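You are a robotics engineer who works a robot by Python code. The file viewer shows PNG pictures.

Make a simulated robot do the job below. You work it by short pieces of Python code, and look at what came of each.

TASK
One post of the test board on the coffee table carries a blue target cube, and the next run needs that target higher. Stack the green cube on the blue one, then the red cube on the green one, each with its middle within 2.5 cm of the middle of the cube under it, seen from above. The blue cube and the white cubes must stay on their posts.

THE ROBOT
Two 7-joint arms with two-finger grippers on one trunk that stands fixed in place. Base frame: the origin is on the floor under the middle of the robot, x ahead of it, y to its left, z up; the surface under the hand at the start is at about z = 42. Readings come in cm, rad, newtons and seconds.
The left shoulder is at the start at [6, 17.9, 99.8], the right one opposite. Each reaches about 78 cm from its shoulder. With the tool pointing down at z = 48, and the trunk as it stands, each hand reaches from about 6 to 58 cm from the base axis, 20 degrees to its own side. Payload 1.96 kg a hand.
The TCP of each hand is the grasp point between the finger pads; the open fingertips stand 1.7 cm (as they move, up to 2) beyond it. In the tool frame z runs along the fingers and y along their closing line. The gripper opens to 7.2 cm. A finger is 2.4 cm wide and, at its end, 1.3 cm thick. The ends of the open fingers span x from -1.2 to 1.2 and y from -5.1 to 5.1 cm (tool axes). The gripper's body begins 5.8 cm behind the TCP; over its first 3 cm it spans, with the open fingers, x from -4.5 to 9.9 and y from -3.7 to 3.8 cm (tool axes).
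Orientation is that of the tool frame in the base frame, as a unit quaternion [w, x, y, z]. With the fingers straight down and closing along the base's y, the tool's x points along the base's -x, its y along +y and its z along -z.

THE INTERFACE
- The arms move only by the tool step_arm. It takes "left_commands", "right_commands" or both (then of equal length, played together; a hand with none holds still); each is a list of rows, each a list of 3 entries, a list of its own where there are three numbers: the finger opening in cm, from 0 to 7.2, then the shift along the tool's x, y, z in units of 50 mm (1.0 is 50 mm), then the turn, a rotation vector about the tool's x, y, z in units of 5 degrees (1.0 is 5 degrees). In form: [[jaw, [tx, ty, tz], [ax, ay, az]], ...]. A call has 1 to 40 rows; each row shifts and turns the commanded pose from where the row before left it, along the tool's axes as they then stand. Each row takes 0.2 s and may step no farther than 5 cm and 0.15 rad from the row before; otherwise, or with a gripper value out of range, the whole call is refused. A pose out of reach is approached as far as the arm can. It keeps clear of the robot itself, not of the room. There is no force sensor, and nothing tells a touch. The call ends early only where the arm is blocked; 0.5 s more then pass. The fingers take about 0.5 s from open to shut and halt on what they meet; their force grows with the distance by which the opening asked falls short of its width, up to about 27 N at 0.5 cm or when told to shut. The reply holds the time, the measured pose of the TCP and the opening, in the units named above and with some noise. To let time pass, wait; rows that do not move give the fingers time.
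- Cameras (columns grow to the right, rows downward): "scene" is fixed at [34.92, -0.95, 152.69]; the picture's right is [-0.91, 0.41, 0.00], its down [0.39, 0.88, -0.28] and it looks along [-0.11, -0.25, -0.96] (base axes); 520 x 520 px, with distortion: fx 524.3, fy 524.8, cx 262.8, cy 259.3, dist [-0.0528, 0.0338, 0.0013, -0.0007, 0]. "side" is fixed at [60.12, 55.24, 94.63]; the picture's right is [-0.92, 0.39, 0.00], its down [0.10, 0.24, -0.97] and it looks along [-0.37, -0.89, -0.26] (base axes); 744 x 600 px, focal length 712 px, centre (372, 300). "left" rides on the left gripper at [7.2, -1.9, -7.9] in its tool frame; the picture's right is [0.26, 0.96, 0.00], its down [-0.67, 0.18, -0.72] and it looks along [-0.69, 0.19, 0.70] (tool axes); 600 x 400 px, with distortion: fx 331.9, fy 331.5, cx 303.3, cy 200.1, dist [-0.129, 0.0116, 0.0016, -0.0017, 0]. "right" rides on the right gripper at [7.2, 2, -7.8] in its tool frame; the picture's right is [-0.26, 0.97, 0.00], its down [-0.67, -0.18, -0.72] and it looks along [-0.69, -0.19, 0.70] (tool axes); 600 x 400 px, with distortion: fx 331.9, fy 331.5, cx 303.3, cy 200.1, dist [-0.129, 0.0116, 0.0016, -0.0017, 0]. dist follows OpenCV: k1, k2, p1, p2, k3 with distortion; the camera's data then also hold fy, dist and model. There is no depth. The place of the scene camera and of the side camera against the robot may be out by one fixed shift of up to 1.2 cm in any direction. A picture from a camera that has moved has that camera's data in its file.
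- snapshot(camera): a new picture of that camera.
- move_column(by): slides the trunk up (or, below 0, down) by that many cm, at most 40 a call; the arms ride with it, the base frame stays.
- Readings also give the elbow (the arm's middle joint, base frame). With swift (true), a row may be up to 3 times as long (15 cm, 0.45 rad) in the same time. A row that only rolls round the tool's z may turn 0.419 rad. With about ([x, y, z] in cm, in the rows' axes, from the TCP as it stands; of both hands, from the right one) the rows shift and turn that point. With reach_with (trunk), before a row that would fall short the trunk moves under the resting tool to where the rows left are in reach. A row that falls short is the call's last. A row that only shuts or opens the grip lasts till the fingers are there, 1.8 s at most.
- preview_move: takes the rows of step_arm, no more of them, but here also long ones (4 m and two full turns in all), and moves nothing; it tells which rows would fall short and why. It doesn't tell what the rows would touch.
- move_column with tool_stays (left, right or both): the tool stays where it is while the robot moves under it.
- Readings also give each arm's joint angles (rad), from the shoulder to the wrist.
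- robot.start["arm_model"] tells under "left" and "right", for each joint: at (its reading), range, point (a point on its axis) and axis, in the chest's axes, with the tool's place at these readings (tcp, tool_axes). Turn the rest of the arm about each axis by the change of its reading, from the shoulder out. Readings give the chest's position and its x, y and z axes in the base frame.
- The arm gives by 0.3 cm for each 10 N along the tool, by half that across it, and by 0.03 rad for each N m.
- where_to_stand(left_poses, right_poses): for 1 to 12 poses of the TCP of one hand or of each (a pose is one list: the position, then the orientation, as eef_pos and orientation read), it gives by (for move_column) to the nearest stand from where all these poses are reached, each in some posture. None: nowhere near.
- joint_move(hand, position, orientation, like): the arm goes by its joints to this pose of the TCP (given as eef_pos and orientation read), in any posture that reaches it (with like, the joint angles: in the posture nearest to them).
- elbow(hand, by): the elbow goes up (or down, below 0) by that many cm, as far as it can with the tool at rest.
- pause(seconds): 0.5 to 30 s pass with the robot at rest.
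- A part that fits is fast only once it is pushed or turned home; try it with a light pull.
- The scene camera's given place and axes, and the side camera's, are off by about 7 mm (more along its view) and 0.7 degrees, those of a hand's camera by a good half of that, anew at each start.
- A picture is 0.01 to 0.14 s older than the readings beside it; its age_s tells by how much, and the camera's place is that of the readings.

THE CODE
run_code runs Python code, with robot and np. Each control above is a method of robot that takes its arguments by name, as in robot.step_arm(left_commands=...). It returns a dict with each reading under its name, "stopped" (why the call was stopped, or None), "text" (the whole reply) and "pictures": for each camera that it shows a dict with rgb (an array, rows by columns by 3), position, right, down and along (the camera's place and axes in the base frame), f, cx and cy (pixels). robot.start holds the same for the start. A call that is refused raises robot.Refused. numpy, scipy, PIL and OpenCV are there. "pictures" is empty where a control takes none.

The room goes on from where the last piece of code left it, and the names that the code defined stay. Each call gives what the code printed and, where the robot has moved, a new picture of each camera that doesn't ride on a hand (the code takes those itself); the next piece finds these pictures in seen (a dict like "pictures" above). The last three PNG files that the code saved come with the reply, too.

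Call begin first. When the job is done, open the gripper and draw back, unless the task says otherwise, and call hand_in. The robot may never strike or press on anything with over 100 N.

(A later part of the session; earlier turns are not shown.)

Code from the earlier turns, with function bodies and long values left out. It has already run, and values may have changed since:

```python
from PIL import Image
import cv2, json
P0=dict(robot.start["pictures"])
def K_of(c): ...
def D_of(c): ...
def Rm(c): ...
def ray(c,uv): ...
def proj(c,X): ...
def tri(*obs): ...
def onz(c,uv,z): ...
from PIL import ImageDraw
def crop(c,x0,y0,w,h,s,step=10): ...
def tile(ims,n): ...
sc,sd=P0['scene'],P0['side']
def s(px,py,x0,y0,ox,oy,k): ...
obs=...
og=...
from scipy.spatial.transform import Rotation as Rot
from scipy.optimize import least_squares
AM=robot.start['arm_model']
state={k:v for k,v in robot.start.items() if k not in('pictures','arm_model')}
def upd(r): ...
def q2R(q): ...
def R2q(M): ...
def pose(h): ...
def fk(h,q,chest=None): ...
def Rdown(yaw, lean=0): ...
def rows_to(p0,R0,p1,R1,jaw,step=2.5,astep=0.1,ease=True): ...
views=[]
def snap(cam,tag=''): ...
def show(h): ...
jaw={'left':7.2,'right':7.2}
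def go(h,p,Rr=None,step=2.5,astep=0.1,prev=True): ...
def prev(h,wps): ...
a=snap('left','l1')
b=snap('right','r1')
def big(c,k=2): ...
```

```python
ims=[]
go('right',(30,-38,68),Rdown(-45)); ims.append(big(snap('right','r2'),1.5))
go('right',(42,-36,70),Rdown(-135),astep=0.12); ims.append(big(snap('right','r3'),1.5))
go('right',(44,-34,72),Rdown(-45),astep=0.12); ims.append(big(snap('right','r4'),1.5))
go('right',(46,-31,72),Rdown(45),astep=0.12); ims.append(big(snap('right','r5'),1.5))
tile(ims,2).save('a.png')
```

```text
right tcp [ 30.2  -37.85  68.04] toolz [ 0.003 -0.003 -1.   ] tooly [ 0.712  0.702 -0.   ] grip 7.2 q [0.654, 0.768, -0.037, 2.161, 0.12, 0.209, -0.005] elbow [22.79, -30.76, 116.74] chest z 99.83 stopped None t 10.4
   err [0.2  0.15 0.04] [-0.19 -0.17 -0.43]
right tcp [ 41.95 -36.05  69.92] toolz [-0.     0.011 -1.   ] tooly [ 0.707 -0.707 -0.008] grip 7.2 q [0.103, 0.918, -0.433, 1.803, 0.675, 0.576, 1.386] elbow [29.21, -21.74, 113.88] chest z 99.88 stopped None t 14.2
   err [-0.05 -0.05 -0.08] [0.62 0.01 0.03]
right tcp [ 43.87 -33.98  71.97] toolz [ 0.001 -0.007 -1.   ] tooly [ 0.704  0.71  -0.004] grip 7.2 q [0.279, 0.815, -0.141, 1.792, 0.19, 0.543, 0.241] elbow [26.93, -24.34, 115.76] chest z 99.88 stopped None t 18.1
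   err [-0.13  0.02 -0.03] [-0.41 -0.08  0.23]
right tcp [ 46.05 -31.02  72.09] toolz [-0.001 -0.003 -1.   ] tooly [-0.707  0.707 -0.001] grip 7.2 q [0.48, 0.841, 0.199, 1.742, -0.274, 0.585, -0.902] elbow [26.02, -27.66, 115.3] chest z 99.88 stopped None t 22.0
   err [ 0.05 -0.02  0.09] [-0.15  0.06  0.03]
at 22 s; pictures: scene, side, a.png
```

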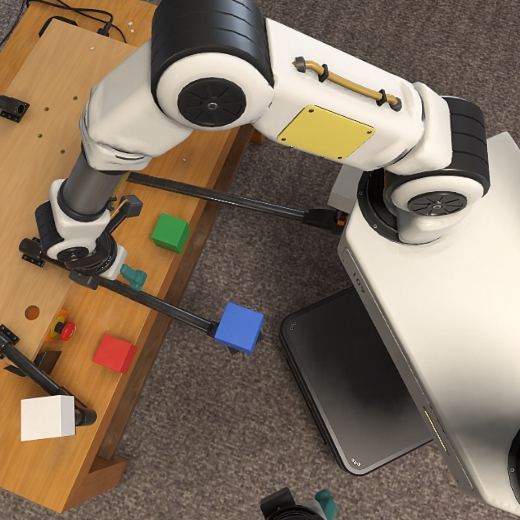

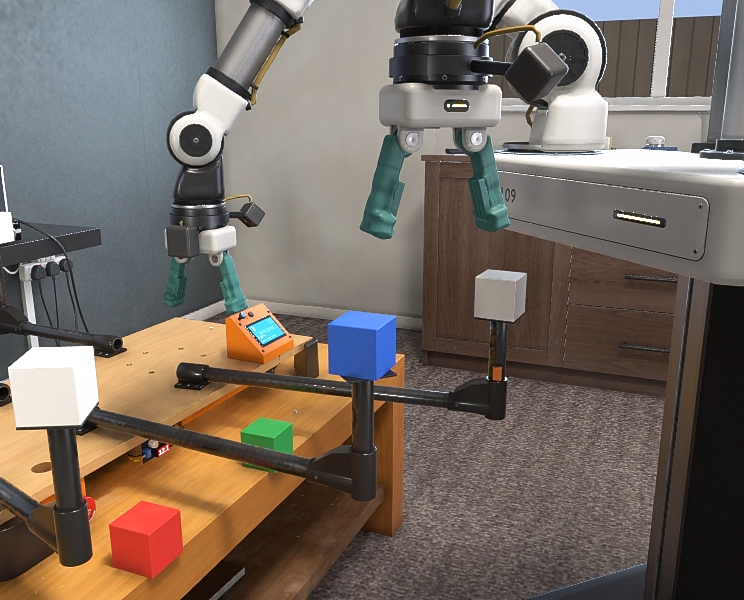

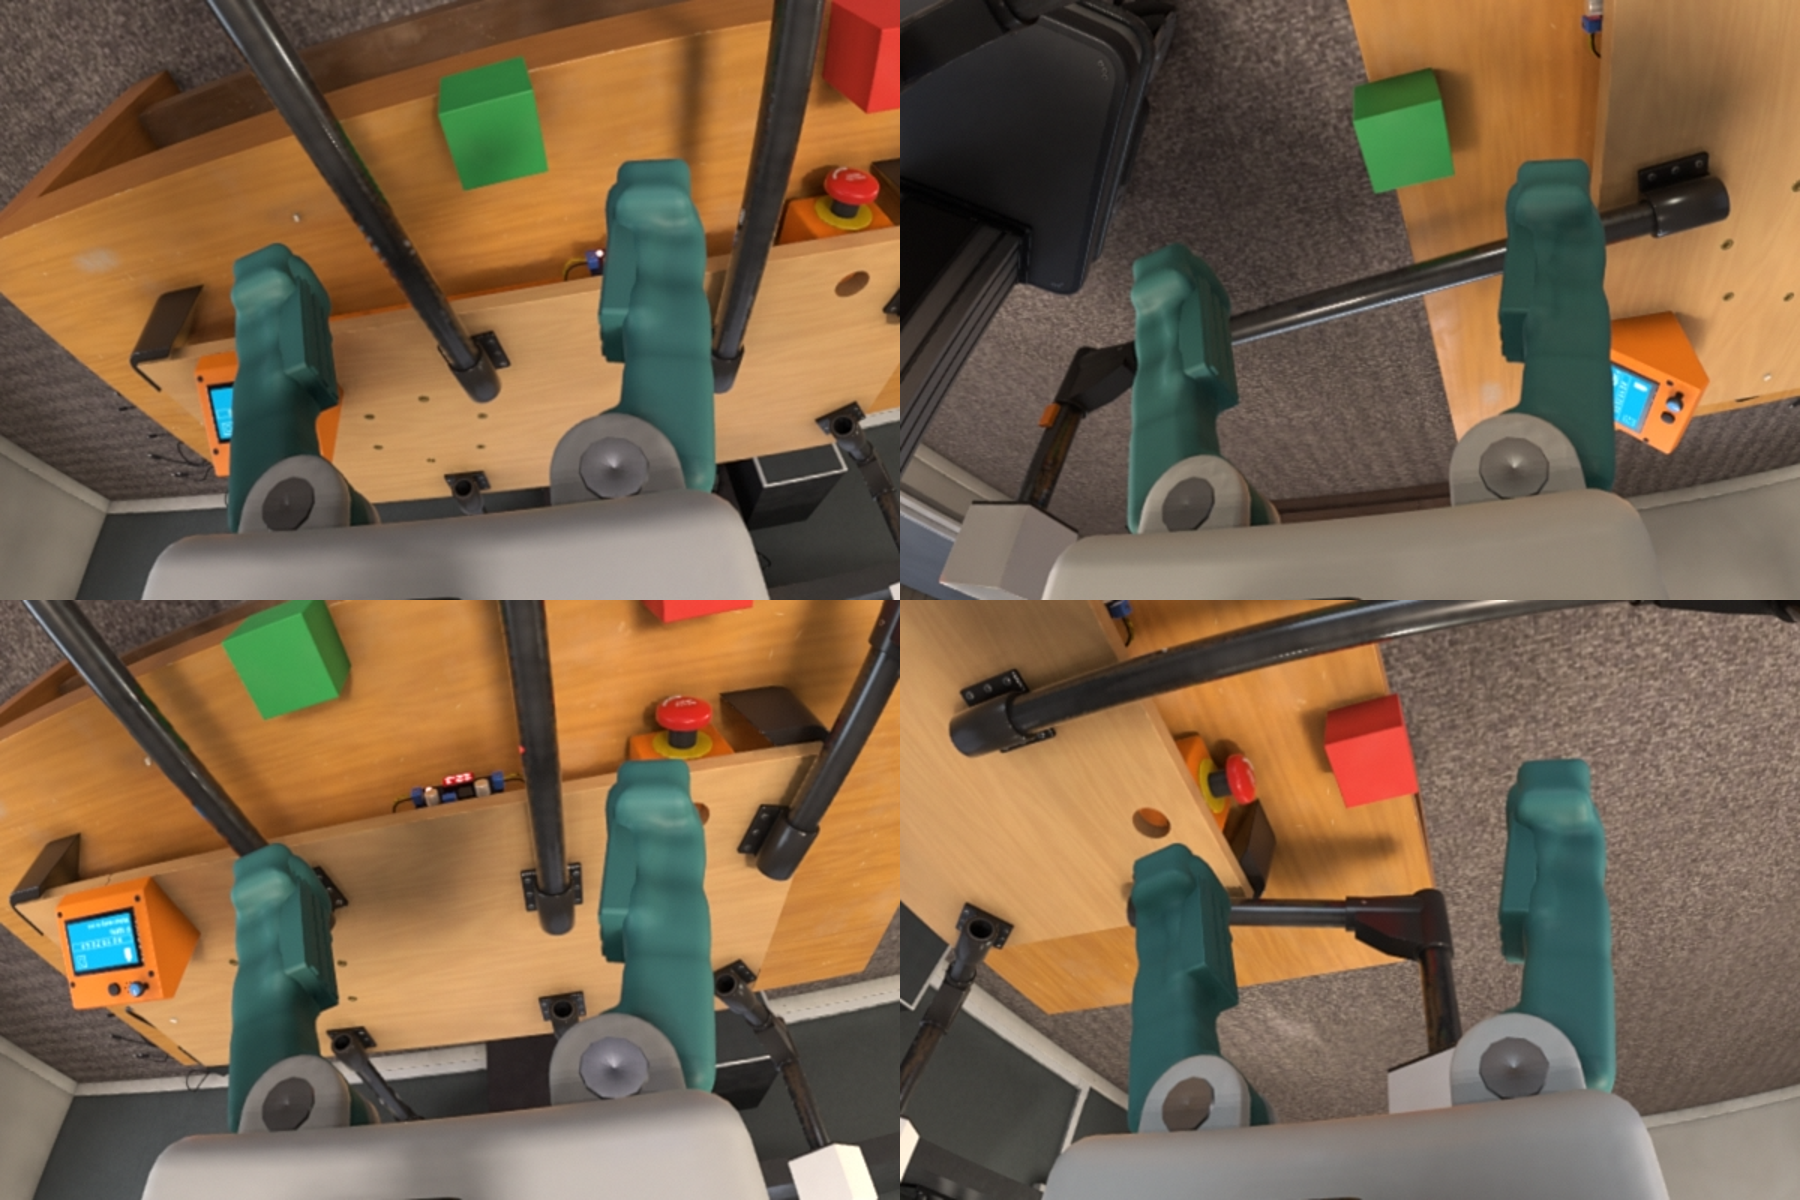

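```python
ims=[]
go('right',(43,-30,84),Rdown(115),astep=0.12); ims.append(big(snap('right','r6'),1.5))
go('right',(28,-27,84),Rdown(70),astep=0.12); ims.append(big(snap('right','r7'),1.5))
tile(ims,2).save('a.png')
```

```text
right tcp [ 43.09 -29.9   84.04] toolz [ 0. -0. -1.] tooly [-0.907 -0.421  0.   ] grip 7.2 q [0.829, 0.51, 0.597, 1.932, -0.389, 0.813, -2.025] elbow [17.95, -28.06, 121.91] chest z 99.88 stopped None t 25.3
   err [0.09 0.1  0.04] [ 0.    0.   -0.09]
right tcp [ 27.94 -27.06  83.92] toolz [ 0.  0. -1.] tooly [-0.94   0.341  0.   ] grip 7.2 q [0.946, -0.003, 0.546, 2.553, 0.002, 0.59, -1.623] elbow [8.85, -19.05, 127.15] chest z 99.9 stopped None t 27.8
   err [-0.06 -0.06 -0.08] [0.   0.   0.05]
at 28 s; pictures: scene, side, a.png
```

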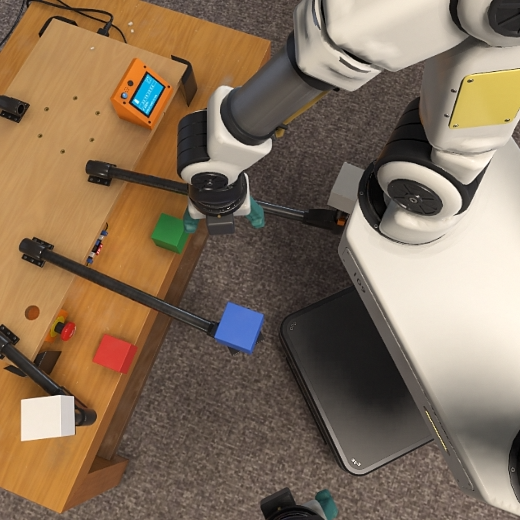

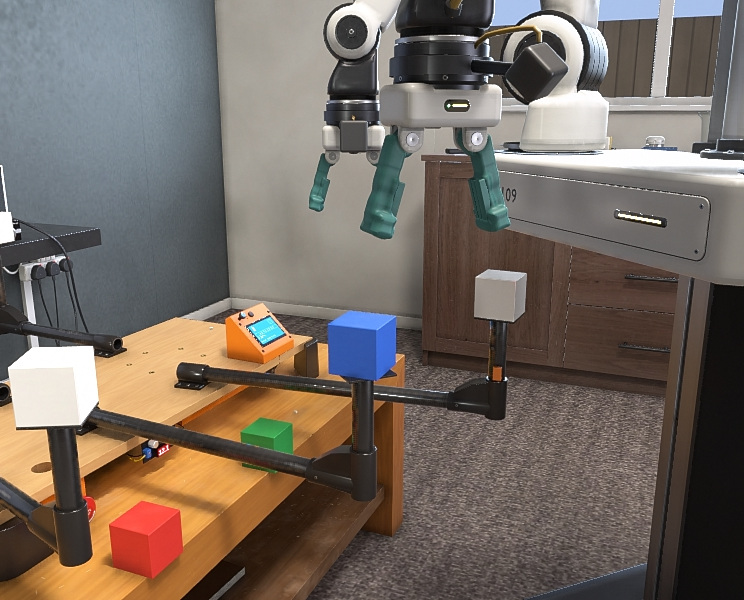

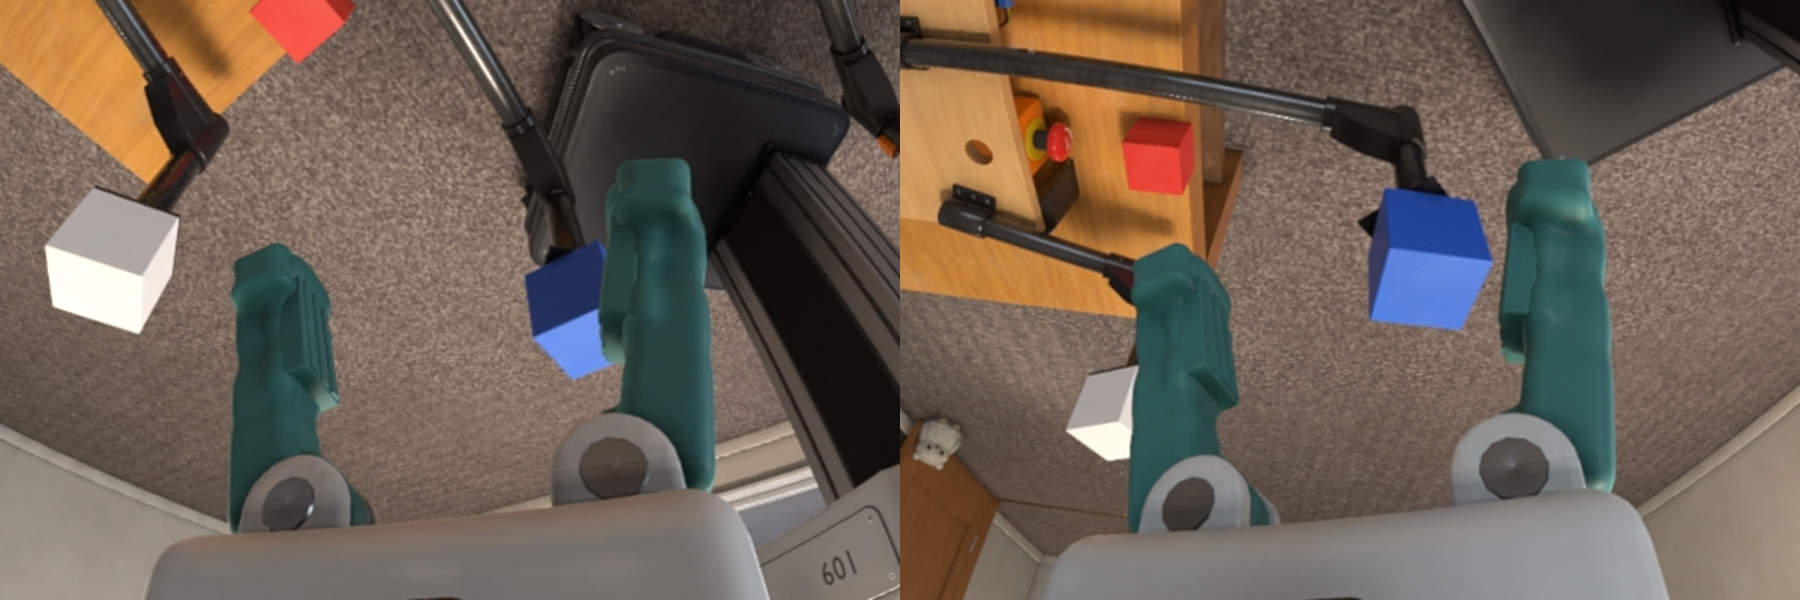

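```python
from scipy import ndimage as ndi
for k in('scene','side'):
    P0[k]['cam']=k;P0[k]['tag']=k+'0'
def cmask(rgb,col):
    h=cv2.cvtColor(rgb,cv2.COLOR_RGB2HSV).astype(int);H,S,V=h[...,0],h[...,1],h[...,2]
    if col=='green': m=(H>42)&(H<78)&(S>95)&(V>35)
    if col=='blue': m=(H>104)&(H<125)&(S>95)&(V>50)
    if col=='red': m=((H<6)|(H>172))&(S>135)&(V>70)
    return m
CORN=np.array([[a,b,c] for a in(-.5,.5) for b in(-.5,.5) for c in(-.5,.5)])
def cube_pts(p): # x,y,ztop... centre z, yaw, size
    return CORN*p[4]@Rot.from_euler('z',p[3],degrees=True).as_matrix().T+np.array(p[:3])
def contour(c,col,p):
    uv=proj(c,cube_pts(p)); 
    if ((cube_pts(p)-c['position'])@Rm(c)[2]).min()<3: return None
    if np.abs(uv).max()>2000: return None
    m=cmask(c['rgb'],col); roi=np.zeros(m.shape,np.uint8)
    cv2.fillConvexPoly(roi,cv2.convexHull(uv.astype(np.int32)),1)
    lab,n=ndi.label(ndi.binary_opening(m,iterations=1))
    if n==0: return None
    cnt=np.bincount(lab[roi>0],minlength=n+1);cnt[0]=0
    if cnt.max()<150: return None
    mm=ndi.binary_fill_holes(lab==cnt.argmax())
    f=ndi.gaussian_filter(mm.astype(float),0.7)
    cs,_=cv2.findContours(mm.astype(np.uint8),cv2.RETR_EXTERNAL,cv2.CHAIN_APPROX_NONE)
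    P=max(cs,key=len)[:,0].astype(float); Hh,Ww=m.shape
    P=P[(P[:,0]>3)&(P[:,0]<Ww-4)&(P[:,1]>3)&(P[:,1]<Hh-4)]
    g=ndi.gaussian_filter(mm.astype(float),1.8); gy,gx=np.gradient(g)
    N=-np.c_[ndi.map_coordinates(gx,P.T[::-1],order=1),ndi.map_coordinates(gy,P.T[::-1],order=1)];N/=np.linalg.norm(N,axis=1)[:,None]+1e-9
    # subpixel: half-way point of colour along the normal
    ts=np.linspace(-3,4,29); img=c['rgb'].astype(float); out=[]
    for pp,nn in zip(P,N):
        X=pp+ts[:,None]*nn
        pr=np.stack([ndi.map_coordinates(img[...,k],X.T[::-1],order=1,mode='nearest') for k in range(3)],1)
        a,b=pr[:4].mean(0),pr[-4:].mean(0); d=b-a
        if np.linalg.norm(d)<25: continue
        w=np.clip((pr-a)@d/(d@d),0,1); t=ts[0]+((1-w).sum()-.5)*.25
        out.append(pp+nn*t)
    out=np.array(out)
    if len(out)<20: return None
    return out[::max(1,len(out)//60)]
def undist(c,P): return cv2.undistortPointsIter(P[:,None].astype(float),K_of(c),D_of(c),None,None,(3,100,1e-9))[:,0]
def corr(c,e):
    # e: 3 shift (cm) + 3 rot (deg) in camera axes
    M=Rm(c); d=dict(c); d['position']=np.array(c['position'])+M.T@e[:3]
    M2=Rot.from_rotvec(np.radians(e[3:6])).as_matrix().T@M
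    d['right'],d['down'],d['along']=M2; return d
def hull_res(c,U,pts):
    Xc=(pts-c['position'])@np.array([c['right'],c['down'],c['along']]).T; uv=Xc[:,:2]/Xc[:,2:]
    idx=cv2.convexHull((uv*1000).astype(np.float32),returnPoints=False)[:,0]; Hh=uv[idx]
    E=np.roll(Hh,-1,0)-Hh; Nn=np.c_[E[:,1],-E[:,0]];Nn/=np.linalg.norm(Nn,axis=1)[:,None]
    Nn*=np.sign(((Hh-Hh.mean(0))*Nn).sum(1))[:,None]
    return ((U[:,None]-Hh[None])*Nn[None]).sum(2).max(1)*c['f']
cubes={'blue':[32.8,-13.6,69.5,45,5.7],'green':[37.4,-41.9,45.5,45,5.7],'red':[56.8,-22.6,45.5,45,5.7]}
allv=views+[P0['scene'],P0['side']]
OB=[]
for i,c in enumerate(allv):
    for col in cubes:
        P=contour(c,col,cubes[col])
        if P is not None: OB.append((i,col,undist(c,P),P))
print([(allv[i]['tag'],allv[i]['cam'],col,len(U)) for i,col,U,P in OB])
cams=['left','right','scene','side'];cols=list(cubes)
def unpack(x):
    return {k:x[5*j:5*j+5] for j,k in enumerate(cols)},{k:x[15+6*j:21+6*j] for j,k in enumerate(cams)},x[39:].reshape(-1,6)
def res(x,parts=False):
    cu,ce,ve=unpack(x);r=[]
    for i,col,U,P in OB:
        c=allv[i]; cc=corr(c,ce[c['cam']]+ve[i]); rr=hull_res(cc,U,cube_pts(cu[col]))
        r.append(rr if parts else np.sign(rr)*np.sqrt(np.log1p((rr/0.7)**2))*0.6)
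    if parts: return r
    for k in cams:
        r.append(ce[k]/(np.array([.3,.3,.3,.35,.35,.35]) if k in('left','right') else np.array([.9,.9,.9,.6,.6,.6])))
    r.append((ve/np.array([.05,.05,.05,.08,.08,.08])).ravel())
    return np.concatenate(r)
x0=np.r_[np.concatenate([cubes[k] for k in cols]),np.zeros(24+6*len(allv))]
def res0(x):
    r=res(x,True); cu,ce,ve=unpack(x)
    return np.concatenate([np.sign(a)*np.sqrt(np.log1p((a/4)**2))*1.5 for a in r]+[x[15:39]/.5,x[39:]/.05])
s0=least_squares(res0,x0,max_nfev=25); s1=least_squares(res,s0.x,max_nfev=40)
cu,ce,ve=unpack(s1.x)
for k in cu: print(k,cu[k].round(2))
for k in ce: print(k,ce[k].round(2))
for (i,col,U,P),r in zip(OB,res(s1.x,True)): print(allv[i]['tag'],allv[i]['cam'],col,np.median(np.abs(r)).round(2),np.median(r).round(2),ve[i].round(2))
cov=np.linalg.inv(s1.jac.T@s1.jac); print(np.sqrt(np.diag(cov))[:27].round(2))
```

```text
[('start', 'left', 'red', 65), ('start', 'right', 'red', 65), ('l1', 'left', 'blue', 71), ('l1', 'left', 'green', 66), ('l1', 'left', 'red', 114), ('r1', 'right', 'green', 111), ('r2', 'right', 'green', 63), ('r2', 'right', 'red', 94), ('r3', 'right', 'green', 79), ('r4', 'right', 'green', 66), ('r4', 'right', 'red', 67), ('r5', 'right', 'red', 72), ('r6', 'right', 'blue', 74), ('r6', 'right', 'red', 84), ('r7', 'right', 'blue', 68), ('r7', 'right', 'red', 79), ('scene0', 'scene', 'blue', 72), ('scene0', 'scene', 'green', 106), ('scene0', 'scene', 'red', 113), ('side0', 'side', 'blue', 78), ('side0', 'side', 'green', 69), ('side0', 'side', 'red', 73)]
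blue [ 31.65 -14.62  69.25  45.11   5.74]
green [ 36.   -43.04  45.06  45.12   5.74]
red [ 55.56 -24.14  45.15  44.9    5.71]
left [ 0.27  0.05  0.1  -0.11  0.1   0.23]
right [ 0.02 -0.03 -0.57 -0.32 -0.26  0.33]
scene [ 0.66 -0.3   2.61  0.41  0.38  0.75]
side [ 0.33  0.56  0.3   0.14 -0.07 -0.05]
start left red 0.13 -0.04 [ 0.03  0.    0.01 -0.02  0.08  0.04]
start right red 0.18 0.14 [ 0.    0.01  0.01 -0.04 -0.01  0.01]
l1 left blue 0.31 -0.09 [-0.02 -0.   -0.01  0.01 -0.08 -0.03]
l1 left green 0.37 -0.2 [-0.02 -0.   -0.01  0.01 -0.08 -0.03]
l1 left red 0.32 -0.32 [-0.02 -0.   -0.01  0.01 -0.08 -0.03]
r1 right green 0.12 0.12 [ 0.02 -0.04 -0.01  0.08  0.04  0.02]
r2 right green 0.19 -0.06 [-0.01  0.04 -0.01 -0.04 -0.    0.03]
r2 right red 0.1 0.01 [-0.01  0.04 -0.01 -0.04 -0.    0.03]
r3 right green 0.16 0.06 [ 0.01 -0.    0.    0.01  0.01  0.  ]
r4 right green 0.11 0.02 [-0.01  0.    0.01 -0.02 -0.01 -0.03]
r4 right red 0.11 -0.0 [-0.01  0.    0.01 -0.02 -0.01 -0.03]
r5 right red 0.16 0.13 [-0.01 -0.02  0.01  0.02 -0.02 -0.01]
r6 right blue 0.26 -0.1 [ 0.01 -0.02 -0.01  0.05  0.02  0.03]
r6 right red 0.12 0.05 [ 0.01 -0.02 -0.01  0.05  0.02  0.03]
r7 right blue 0.17 -0.03 [-0.01  0.03 -0.01 -0.07 -0.04 -0.05]
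r7 right red 0.13 -0.02 [-0.01  0.03 -0.01 -0.07 -0.04 -0.05]
scene0 scene blue 0.17 0.08 [ 0.   -0.    0.01  0.01  0.01  0.01]
scene0 scene green 0.08 -0.06 [ 0.   -0.    0.01  0.01  0.01  0.01]
scene0 scene red 0.15 0.14 [ 0.   -0.    0.01  0.01  0.01  0.01]
side0 side blue 0.13 0.02 [ 0.  0.  0.  0. -0. -0.]
side0 side green 0.21 -0.21 [ 0.  0.  0.  0. -0. -0.]
side0 side red 0.08 -0.07 [ 0.  0.  0.  0. -0. -0.]
[0.05 0.06 0.21 0.39 0.02 0.04 0.05 0.25 0.29 0.02 0.05 0.05 0.23 0.25
 0.02 0.14 0.19 0.18 0.15 0.15 0.13 0.08 0.17 0.16 0.14 0.13 0.1 ]
at 28 s; pictures: none, as the robot has not moved
```

```python
CE={k:v.copy() for k,v in ce.items()}; CU={k:v.copy() for k,v in cu.items()}
V={c['tag'] if c['tag']!='start' else 'start'+c['cam']:corr(c,CE[c['cam']]+ve[i]) for i,c in enumerate(allv)}
def C(c): return corr(c,CE[c['cam']])
def u15(x,y): return ((x+.5)/1.5-.5,(y+.5)/1.5-.5)
def fitline(obs,z=51):
    # horizontal-ish line through planes
    Ns=[];bs=[]
    for c,a,b in obs:
        o,d1=ray(c,a);_,d2=ray(c,b);n=np.cross(d1,d2);n/=np.linalg.norm(n);Ns.append(n);bs.append(n@o)
    Ns=np.array(Ns);bs=np.array(bs);d=np.linalg.svd(Ns)[2][-1]
    c,a,b=obs[0];out=[]
    for uv in(a,b):
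        m=onz(c,uv,z); X=np.linalg.lstsq(np.r_[Ns,d[None]],np.r_[bs,d@m],rcond=None)[0]; out.append(X); print(X.round(2),(Ns@X-bs).round(2))
    return out
rod1=fitline([(V['scene0'],(110,171.5),(305,216)),(V['side0'],(210,374),(450,400)),(V['r2'],u15(228,0),u15(462,355)),(V['r3'],u15(340,328),u15(600,257))])
rod2=fitline([(V['scene0'],(48,256),(210,327)),(V['r4'],u15(522,0),u15(548,270)),(V['r7'],u15(50,52),u15(425,110)),(V['side0'],(100,417),(305,468))])
rod3=fitline([(V['scene0'],(15,355),(55,388)),(V['r5'],u15(340,312),u15(445,312)),(V['r6'],u15(112,0),u15(155,62))])
def dist2(p,l): 
    d=(l[1]-l[0])[:2];d/=np.linalg.norm(d);v=np.array(p[:2])-l[0][:2];return round(float(d[0]*v[1]-d[1]*v[0]),2),round(float(np.degrees(np.arctan2(d[1],d[0]))),1)
print('green-rod1',dist2(CU['green'],rod1),'green-rod2',dist2(CU['green'],rod2),'red-rod2',dist2(CU['red'],rod2),'red-rod3',dist2(CU['red'],rod3))
for a,b in obs['white']: print('white',tri((V['scene0'],s(*a,*og['white'][0])),(V['side0'],s(*b,*og['white'][1]))))
print('grey top far',tri((V['scene0'],(344.5,161.5)),(V['side0'],(488,269))),'grey top +x',tri((V['scene0'],(330.5,191)),(V['side0'],(475,276))))
print('chest bottom corner',tri((V['scene0'],(337.5,250)),(V['side0'],(483,222))))
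print('estop',tri((V['r5'],u15(342,178)),(V['r4'],u15(683,110)),(V['r7'],u15(160,142))))
for yaw in(-45,45,-135):
  for lean in(0,10,20):
    Rr=Rdown(yaw,lean); p=[*CU['red'][:2],46.0]
    print(yaw,lean,robot.where_to_stand(right_poses=[[*map(float,p),*R2q(Rr)]])['text'],np.linalg.norm(np.array(p)-18.8*Rr[:,2]-[5.94,-17.83,99.9]).round(1))
```

```text
[ 42.6  -58.37  52.29] [-0.05 -0.02 -0.03 -0.04]
[ 10.03 -32.45  52.17] [-0.07  0.05 -0.16  0.13]
[ 59.81 -46.64  52.31] [-0.23 -0.18  0.02  0.06]
[ 36.31 -19.91  52.21] [0.11 0.29 0.17 0.05]
[ 71.51 -30.72  52.65] [ 0.02  0.04 -0.06]
[ 66.54 -21.77  52.64] [ 0.04  0.07 -0.11]
green-rod1 (-7.88, 141.5) green-rod2 (15.51, 131.3) red-rod2 (-11.66, 131.3) red-rod3 (10.75, 119.1)
white (array([ 64.83, -17.93,  72.2 ]), [0.07, 0.07])
white (array([ 59.33, -16.17,  72.16]), [0.01, 0.01])
white (array([ 61.24, -10.7 ,  72.04]), [0.01, 0.01])
white (array([ 66.58, -12.46,  72.21]), [0.04, 0.04])
grey top far (array([  4.76, -32.08,  72.07]), [0.04, 0.04]) grey top +x (array([  9.28, -28.25,  72.21]), [0.0, 0.0])
chest bottom corner (array([ 15.38, -16.79,  81.66]), [0.01, 0.01])
estop (array([ 62.45, -32.14,  45.82]), [0.05, 0.08, 0.04])
-45 0 by: -30.0 61.1
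-45 10 by: -30.0 59.2
-45 20 by: -30.0 57.9
45 0 by: -30.0 61.1
45 10 by: -30.0 59.7
45 20 by: -30.0 58.8
-135 0 by: -30.0 61.1
-135 10 by: -30.0 63.0
-135 20 by: -30.0 65.2
at 28 s; pictures: scene, side
```

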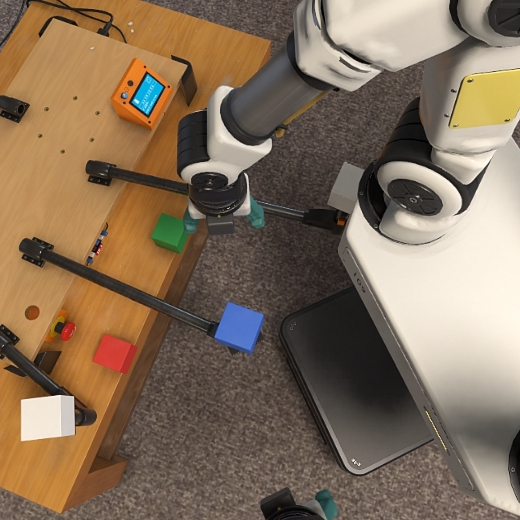

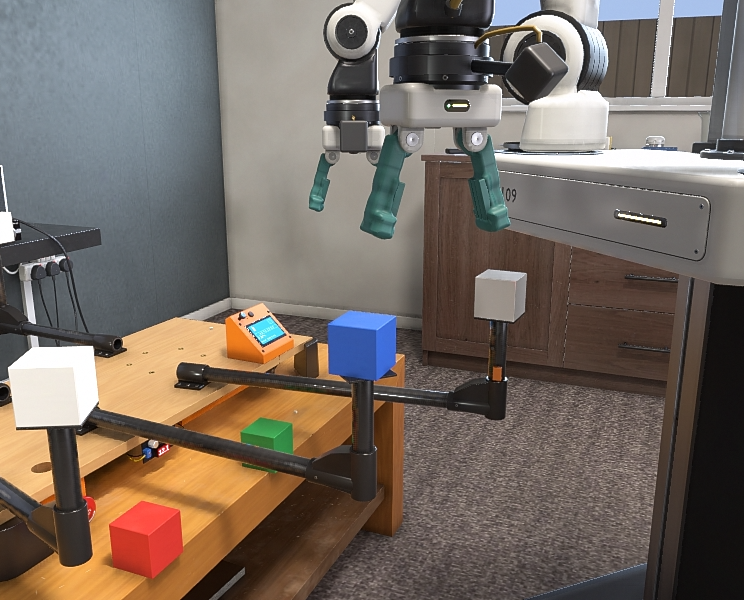

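```python
def grip(h,w,n=1):
    jaw[h]=w; r=upd(robot.step_arm(**{h+'_commands':[[float(w),[0,0,0],[0,0,0]]]*n})); return r
go('left',(42,20,88),Rdown(-117))
ims=[]
for w in(7.2,5.6):
    grip('left',w,3); c=C(snap('side','g')); p,Rr=pose('left'); u=proj(c,p)[0].astype(int)
    x0,y0=u[0]-130,u[1]-170;k=4
    im=crop(c,x0,y0,260,230,k,20); d=ImageDraw.Draw(im)
    for yy in np.arange(-5,5.1,1):
        for zz in np.arange(-6,2.1,1):
            q=(proj(c,p+Rr@[0,yy,zz])[0]-[x0,y0]+.5)*k; d.ellipse([q[0]-2,q[1]-2,q[0]+2,q[1]+2],fill='red' if (yy==0 or zz==0) else 'yellow')
    ims.append(im); print(state['left_grip_width'])
grip('left',7.2,3)
tile(ims,2).save('a.png')
```

```text
left tcp [42.08 19.95 88.22] toolz [ 0.     0.007 -1.   ] tooly [ 0.888 -0.459 -0.003] grip 7.19 q [0.094, 0.257, 0.044, 2.035, -0.023, 0.85, -2.086] elbow [16.06, 18.79, 125.14] chest z 99.9 stopped None t 29.9
   err [ 0.08 -0.05  0.22] [ 0.41 -0.02 -0.33]
7.19
5.54
at 33 s; pictures: scene, side
```

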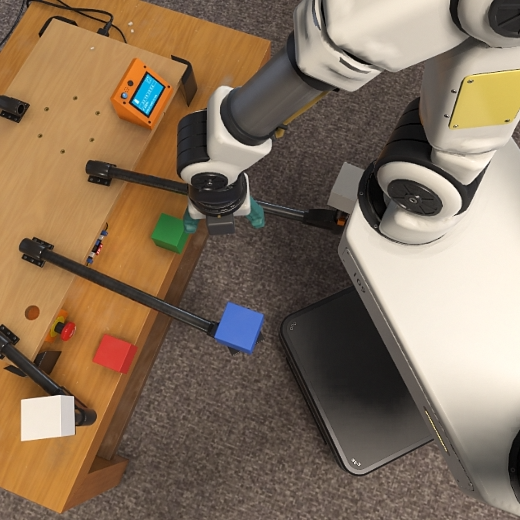

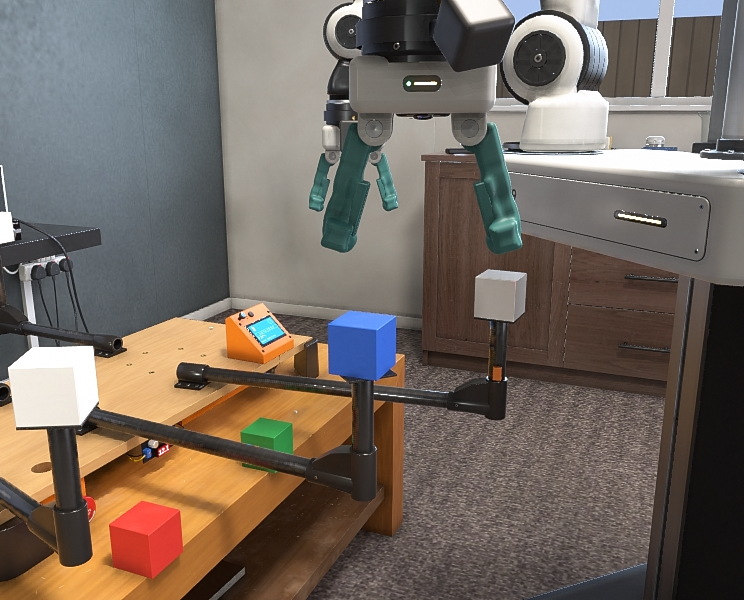

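View /workdir/runs/start0/a.png

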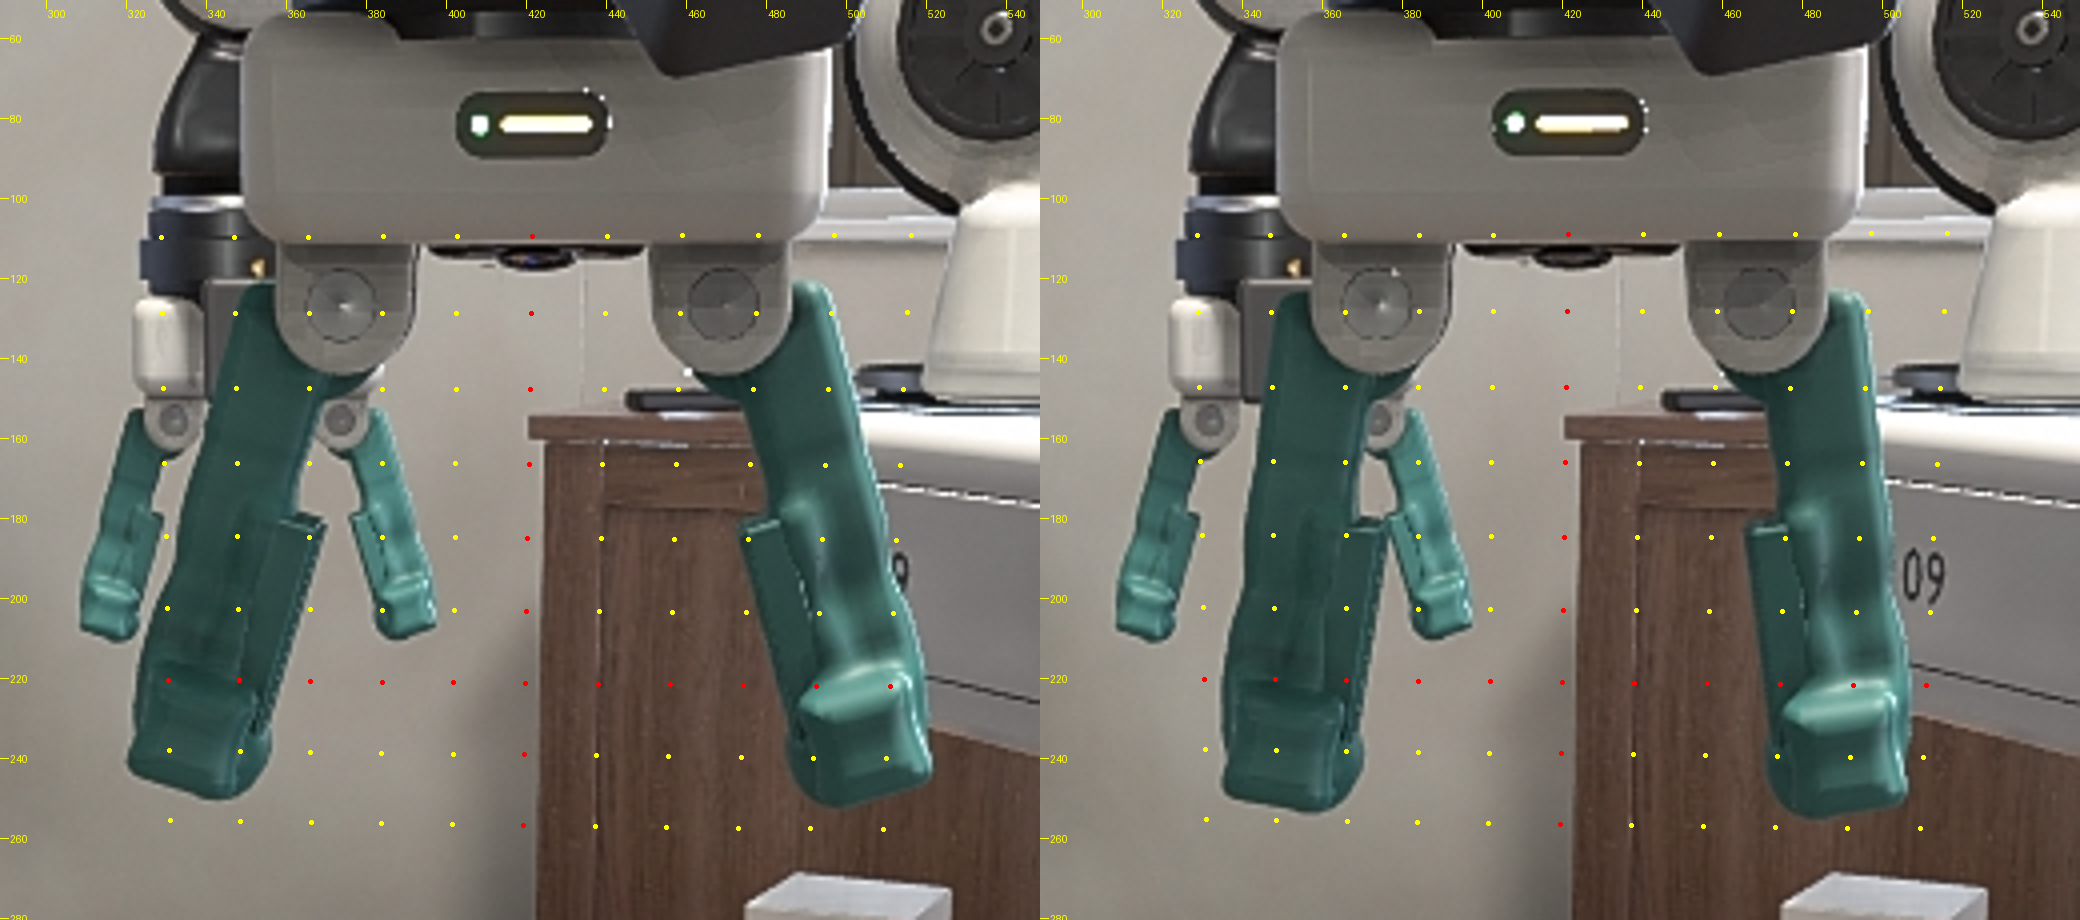

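```python
import itertools,os
_n=[0]
def save(im):
    _n[0]+=1
    if im.width>1800: im=im.resize((1800,int(im.height*1800/im.width)),Image.LANCZOS)
    im.save(f'v{_n[0]}.png')
RG=np.array(AM['right']['range'])
def ik(p,Rr,chest,q0,q3=None):
    def f(q):
        t,T,pts,ax=fk('right',q,chest)
        r=np.r_[t-p,20*Rot.from_matrix(T@Rr.T).as_rotvec(),0.01*(q-q0)]
        return r if q3 is None else np.r_[r,5*(q[2]-q3)]
    s=least_squares(f,np.clip(q0,RG[:,0]+.02,RG[:,1]-.02),bounds=(RG[:,0]+.01,RG[:,1]-.01)); return s.x,np.linalg.norm(s.fun[:6])
def boxd(X,b):
    v=np.abs((X-np.array(b[:3]))@Rot.from_euler('z',b[3],degrees=True).as_matrix())-b[4]/2
    return np.linalg.norm(np.maximum(v,0),axis=1).min()
BOX={'blue':CU['blue'],'green2':CU['blue']+[0,0,5.72,0,0],'white':[63,-14.3,69.3,72,5.72],'grey':[5.1,-28,69.3,40,5.72]}
def clear(q,chest=None):
    t,T,pts,ax=fk('right',q,chest); w=np.linspace(0,1,30)[:,None]
    X=np.r_[pts[1]+(pts[3]-pts[1])*w,pts[3]+(pts[5]-pts[3])*w,pts[5]+(t-6*T[:,2]-pts[5])*w]
    return {k:round(float(boxd(X,b)),1) for k,b in BOX.items()},pts[3].round(1)
for d in(4,6):
  for yaw,lean in((-45,0),(-45,10),(-45,20),(-135,-10),(-135,-20)):
    for q3 in(0,0.6):
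        ch=[0.08,-0.1,99.85-d]
        q,e=ik(np.r_[CU['red'][:2],47.2],Rdown(yaw,lean),ch,np.array([.1,1.7,0,.7,0,.6,-np.radians(yaw)]),q3)
        print(d,yaw,lean,q3,'e',round(e,2),q.round(2),*clear(q,ch))
```

```text
4 -45 0 0 e 0.0 [0.13 1.85 0.   0.48 0.   0.81 0.66] {'blue': 10.0, 'green2': 5.9, 'white': 8.9, 'grey': 22.4} [ 30.7 -21.   85.1]
4 -45 0 0.6 e 0.0 [ 0.3   1.9   0.6   0.48 -0.78  0.86  0.84] {'blue': 10.2, 'green2': 6.4, 'white': 8.9, 'grey': 21.5} [ 30.1 -23.1  84.5]
4 -45 10 0 e 0.0 [ 0.08  1.7  -0.    0.82 -0.23  0.5   0.9 ] {'blue': 10.8, 'green2': 7.5, 'white': 8.4, 'grey': 23.8} [ 32.2 -20.   89.1]
4 -45 10 0.6 e 0.0 [ 0.37  1.79  0.6   0.82 -1.19  0.67  1.25] {'blue': 11.5, 'green2': 8.5, 'white': 8.4, 'grey': 22.6} [ 30.6 -25.4  87.4]
4 -45 20 0 e 0.0 [ 0.04  1.65 -0.    0.98 -0.76  0.34  1.44] {'blue': 9.4, 'green2': 6.6, 'white': 9.2, 'grey': 24.1} [ 32.6 -18.9  90.4]
4 -45 20 0.6 e 0.0 [ 0.39  1.76  0.6   0.98 -1.64  0.64  1.68] {'blue': 10.4, 'green2': 8.1, 'white': 9.2, 'grey': 22.8} [ 30.7 -25.9  88.1]
4 -135 -10 0 e 0.0 [0.18 1.73 0.   0.75 0.27 0.58 1.96] {'blue': 12.2, 'green2': 8.7, 'white': 12.0, 'grey': 23.4} [ 31.6 -22.5  88.3]
4 -135 -10 0.6 e 0.0 [ 0.45  1.81  0.6   0.75 -0.73  0.63  2.36] {'blue': 12.7, 'green2': 9.9, 'white': 12.0, 'grey': 21.9} [ 29.9 -27.1  86.8]
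4 -135 -20 0 e 0.0 [0.24 1.69 0.   0.87 0.68 0.48 1.53] {'blue': 12.9, 'green2': 9.7, 'white': 14.7, 'grey': 23.5} [ 31.6 -24.   89.2]
4 -135 -20 0.6 e 0.0 [ 0.55  1.79  0.6   0.87 -0.55  0.47  2.15] {'blue': 13.7, 'green2': 11.6, 'white': 14.8, 'grey': 21.6} [ 28.9 -29.6  87.3]
6 -45 0 0 e 0.0 [0.13 1.71 0.   0.68 0.   0.75 0.66] {'blue': 11.2, 'green2': 7.4, 'white': 8.9, 'grey': 21.8} [ 32.  -21.1  86.7]
6 -45 0 0.6 e 0.0 [ 0.36  1.79  0.6   0.68 -0.84  0.83  0.93] {'blue': 11.7, 'green2': 8.2, 'white': 8.9, 'grey': 20.9} [ 30.8 -25.1  85.4]
6 -45 10 0 e 0.0 [ 0.08  1.61 -0.    0.93 -0.24  0.48  0.91] {'blue': 11.1, 'green2': 7.9, 'white': 8.4, 'grey': 22.3} [ 32.7 -20.1  89.5]
6 -45 10 0.6 e 0.0 [ 0.4   1.71  0.6   0.93 -1.22  0.68  1.3 ] {'blue': 12.0, 'green2': 9.2, 'white': 8.4, 'grey': 21.5} [ 30.9 -26.4  87.5]
6 -45 20 0 e 0.0 [ 0.04  1.56 -0.    1.08 -0.78  0.33  1.47] {'blue': 9.6, 'green2': 6.8, 'white': 9.2, 'grey': 22.5} [ 32.9 -18.9  90.7]
6 -45 20 0.6 e 0.0 [ 0.41  1.68  0.6   1.08 -1.65  0.66  1.72] {'blue': 10.7, 'green2': 8.6, 'white': 9.2, 'grey': 21.7} [ 31.  -26.7  88.1]
6 -135 -10 0 e 0.0 [0.18 1.63 0.   0.88 0.28 0.55 1.95] {'blue': 12.7, 'green2': 9.2, 'white': 12.0, 'grey': 22.1} [ 32.3 -22.6  88.9]
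6 -135 -10 0.6 e 0.0 [ 0.48  1.72  0.6   0.88 -0.78  0.62  2.43] {'blue': 13.3, 'green2': 10.8, 'white': 12.0, 'grey': 21.0} [ 30.1 -28.3  87. ]
6 -135 -20 0 e 0.0 [0.24 1.6  0.   0.98 0.7  0.47 1.5 ] {'blue': 13.2, 'green2': 10.1, 'white': 14.7, 'grey': 22.2} [ 32.1 -24.1  89.6]
6 -135 -20 0.6 e 0.0 [ 0.58  1.71  0.6   0.98 -0.59  0.45  2.21] {'blue': 14.2, 'green2': 12.4, 'white': 14.8, 'grey': 20.7} [ 29.1 -30.6  87.4]
at 33 s; pictures: none, as the robot has not moved
```

```python
go('left',(45,10,91),Rdown(-125,12)); a=snap('left','l2')
go('right',(42,-32,84),Rdown(-30),astep=0.13)
go('right',(50,-29,76),Rdown(-135,-12),astep=0.13)
print(clear(state['right_joint angles']))
RR=Rdown(-135,-12); pr=np.r_[CU['red'][:2],47.2]
r=robot.preview_move(right_commands=rows_to(*pose('right'),pr-RR[:,2]*12,RR,7.2,4,0.1,False)+[[7.2,[0,0,0.2],[0,0,0]]]*12); print(r['text'])
save(big(a,1.5))
```

```text
left tcp [43.49 14.91 89.7 ] toolz [-0.047 -0.088 -0.995] tooly [ 0.855 -0.518  0.006] grip 7.19 q [0.136, 0.302, 0.187, 1.922, 0.045, 0.965, -2.1] elbow [17.29, 18.53, 124.49] chest z 99.87 stopped None t 34.5
   err [-1.51  4.91 -1.3 ] [ 5.08 -3.71  3.81]
right tcp [ 42.04 -32.06  84.  ] toolz [-0.004 -0.001 -1.   ] tooly [ 0.5    0.866 -0.003] grip 7.2 q [0.607, 0.442, 0.265, 1.944, -0.162, 0.777, 0.272] elbow [18.5, -25.4, 122.8] chest z 99.86 stopped None t 38.2
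   err [ 0.04 -0.06  0.  ] [-0.05  0.25 -0.02]
right tcp [ 50.02 -28.94  75.88] toolz [ 0.152  0.149 -0.977] tooly [ 0.706 -0.708  0.002] grip 7.2 q [0.325, 0.766, -0.005, 1.709, 0.354, 0.593, 1.74] elbow [26.04, -24.73, 116.78] chest z 99.99 stopped None t 42.2
   err [ 0.02  0.06 -0.12] [ 0.11 -0.25 -0.08]
({'blue': 22.6, 'green2': 20.7, 'white': 19.8, 'grey': 28.6}, array([ 26.3, -24.5, 117.1]))
every row is in reach
at 42 s; pictures: scene, side, v1.png
```

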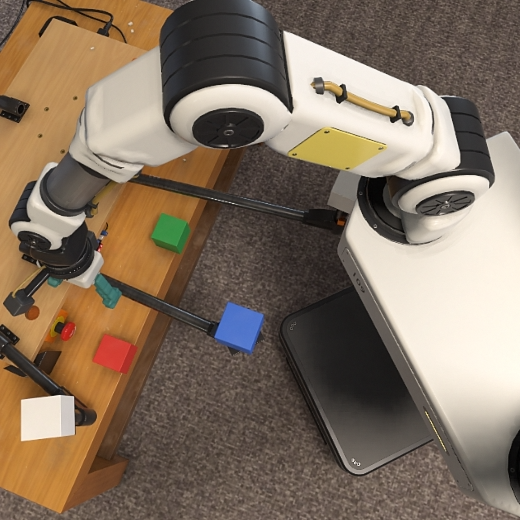

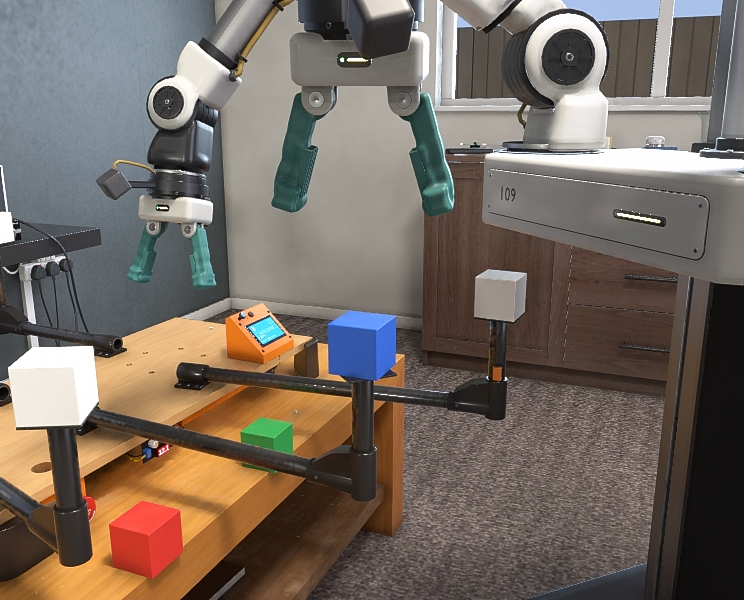

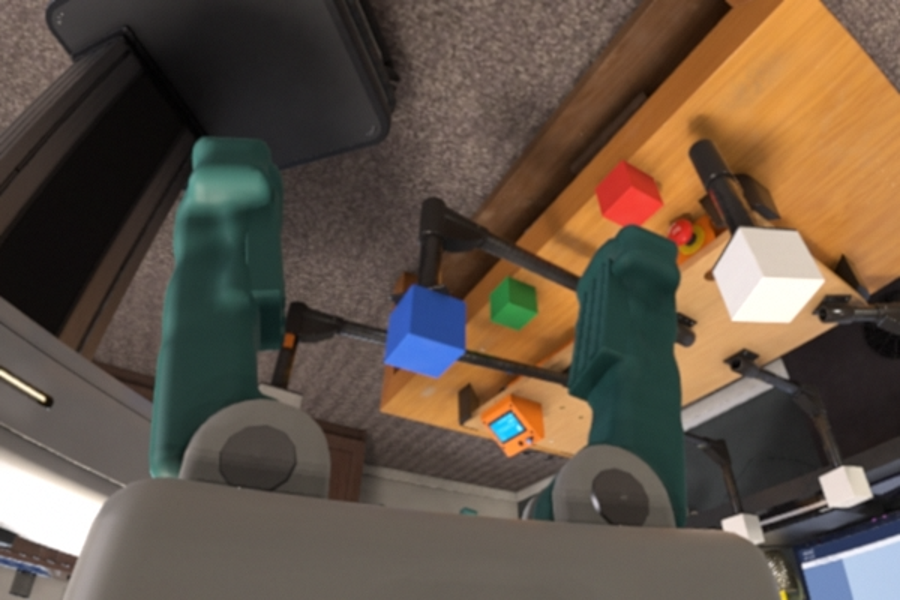

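```python
go('left',(26,40,86),Rdown(-60))
r=upd(robot.move_column(by=-3.5)); show('right')
go('right',pr-RR[:,2]*13,RR,step=2); print(clear(state['right_joint angles']))
a=snap('right','r8')
go('right',pr-RR[:,2]*7,RR,step=1.5); print(clear(state['right_joint angles']))
b=snap('right','r9')
save(tile([big(a,1.5),big(b,1.5)],2))
```

```text
left tcp [25.94 39.88 85.73] toolz [ 0.006 -0.001 -1.   ] tooly [0.866 0.5   0.005] grip 7.19 q [0.586, 0.131, -0.264, 2.314, 0.059, 0.7, -1.941] elbow [10.92, 22.47, 126.25] chest z 99.87 stopped None t 46.6
   err [-0.06 -0.12 -0.27] [-0.07 -0.36 -0.  ]
right tcp [ 49.96 -29.05  72.5 ] toolz [ 0.152  0.147 -0.977] tooly [ 0.708 -0.706  0.004] grip 7.2 q [0.33, 0.773, 0.002, 1.705, 0.346, 0.592, 1.745] elbow [26.21, -25.03, 113.49] chest z 96.54 stopped None t 47.8
right tcp [ 53.82 -26.19  59.91] toolz [ 0.149  0.15  -0.977] tooly [ 0.709 -0.705 -0.   ] grip 7.2 q [0.25, 1.206, 0.009, 1.368, 0.382, 0.487, 1.777] elbow [31.79, -24.38, 103.09] chest z 96.54 stopped None t 50.7
   err [ 0.17 -0.14 -0.01] [ 0.16 -0.12  0.19]
({'blue': 20.8, 'green2': 17.6, 'white': 12.7, 'grey': 25.2}, array([ 31.7, -24.3, 103. ]))
right tcp [ 54.35 -25.22  54.12] toolz [ 0.146  0.148 -0.978] tooly [ 0.702 -0.712 -0.003] grip 7.2 q [0.22, 1.415, 0.002, 1.169, 0.396, 0.475, 1.798] elbow [32.16, -23.81, 97.23] chest z 96.54 stopped None t 52.4
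   err [-0.18 -0.05  0.07] [ 0.11  0.13 -0.42]
({'blue': 17.6, 'green2': 14.4, 'white': 12.6, 'grey': 25.2}, array([ 32.7, -23.7,  97.4]))
at 52 s; pictures: scene, side, v2.png
```

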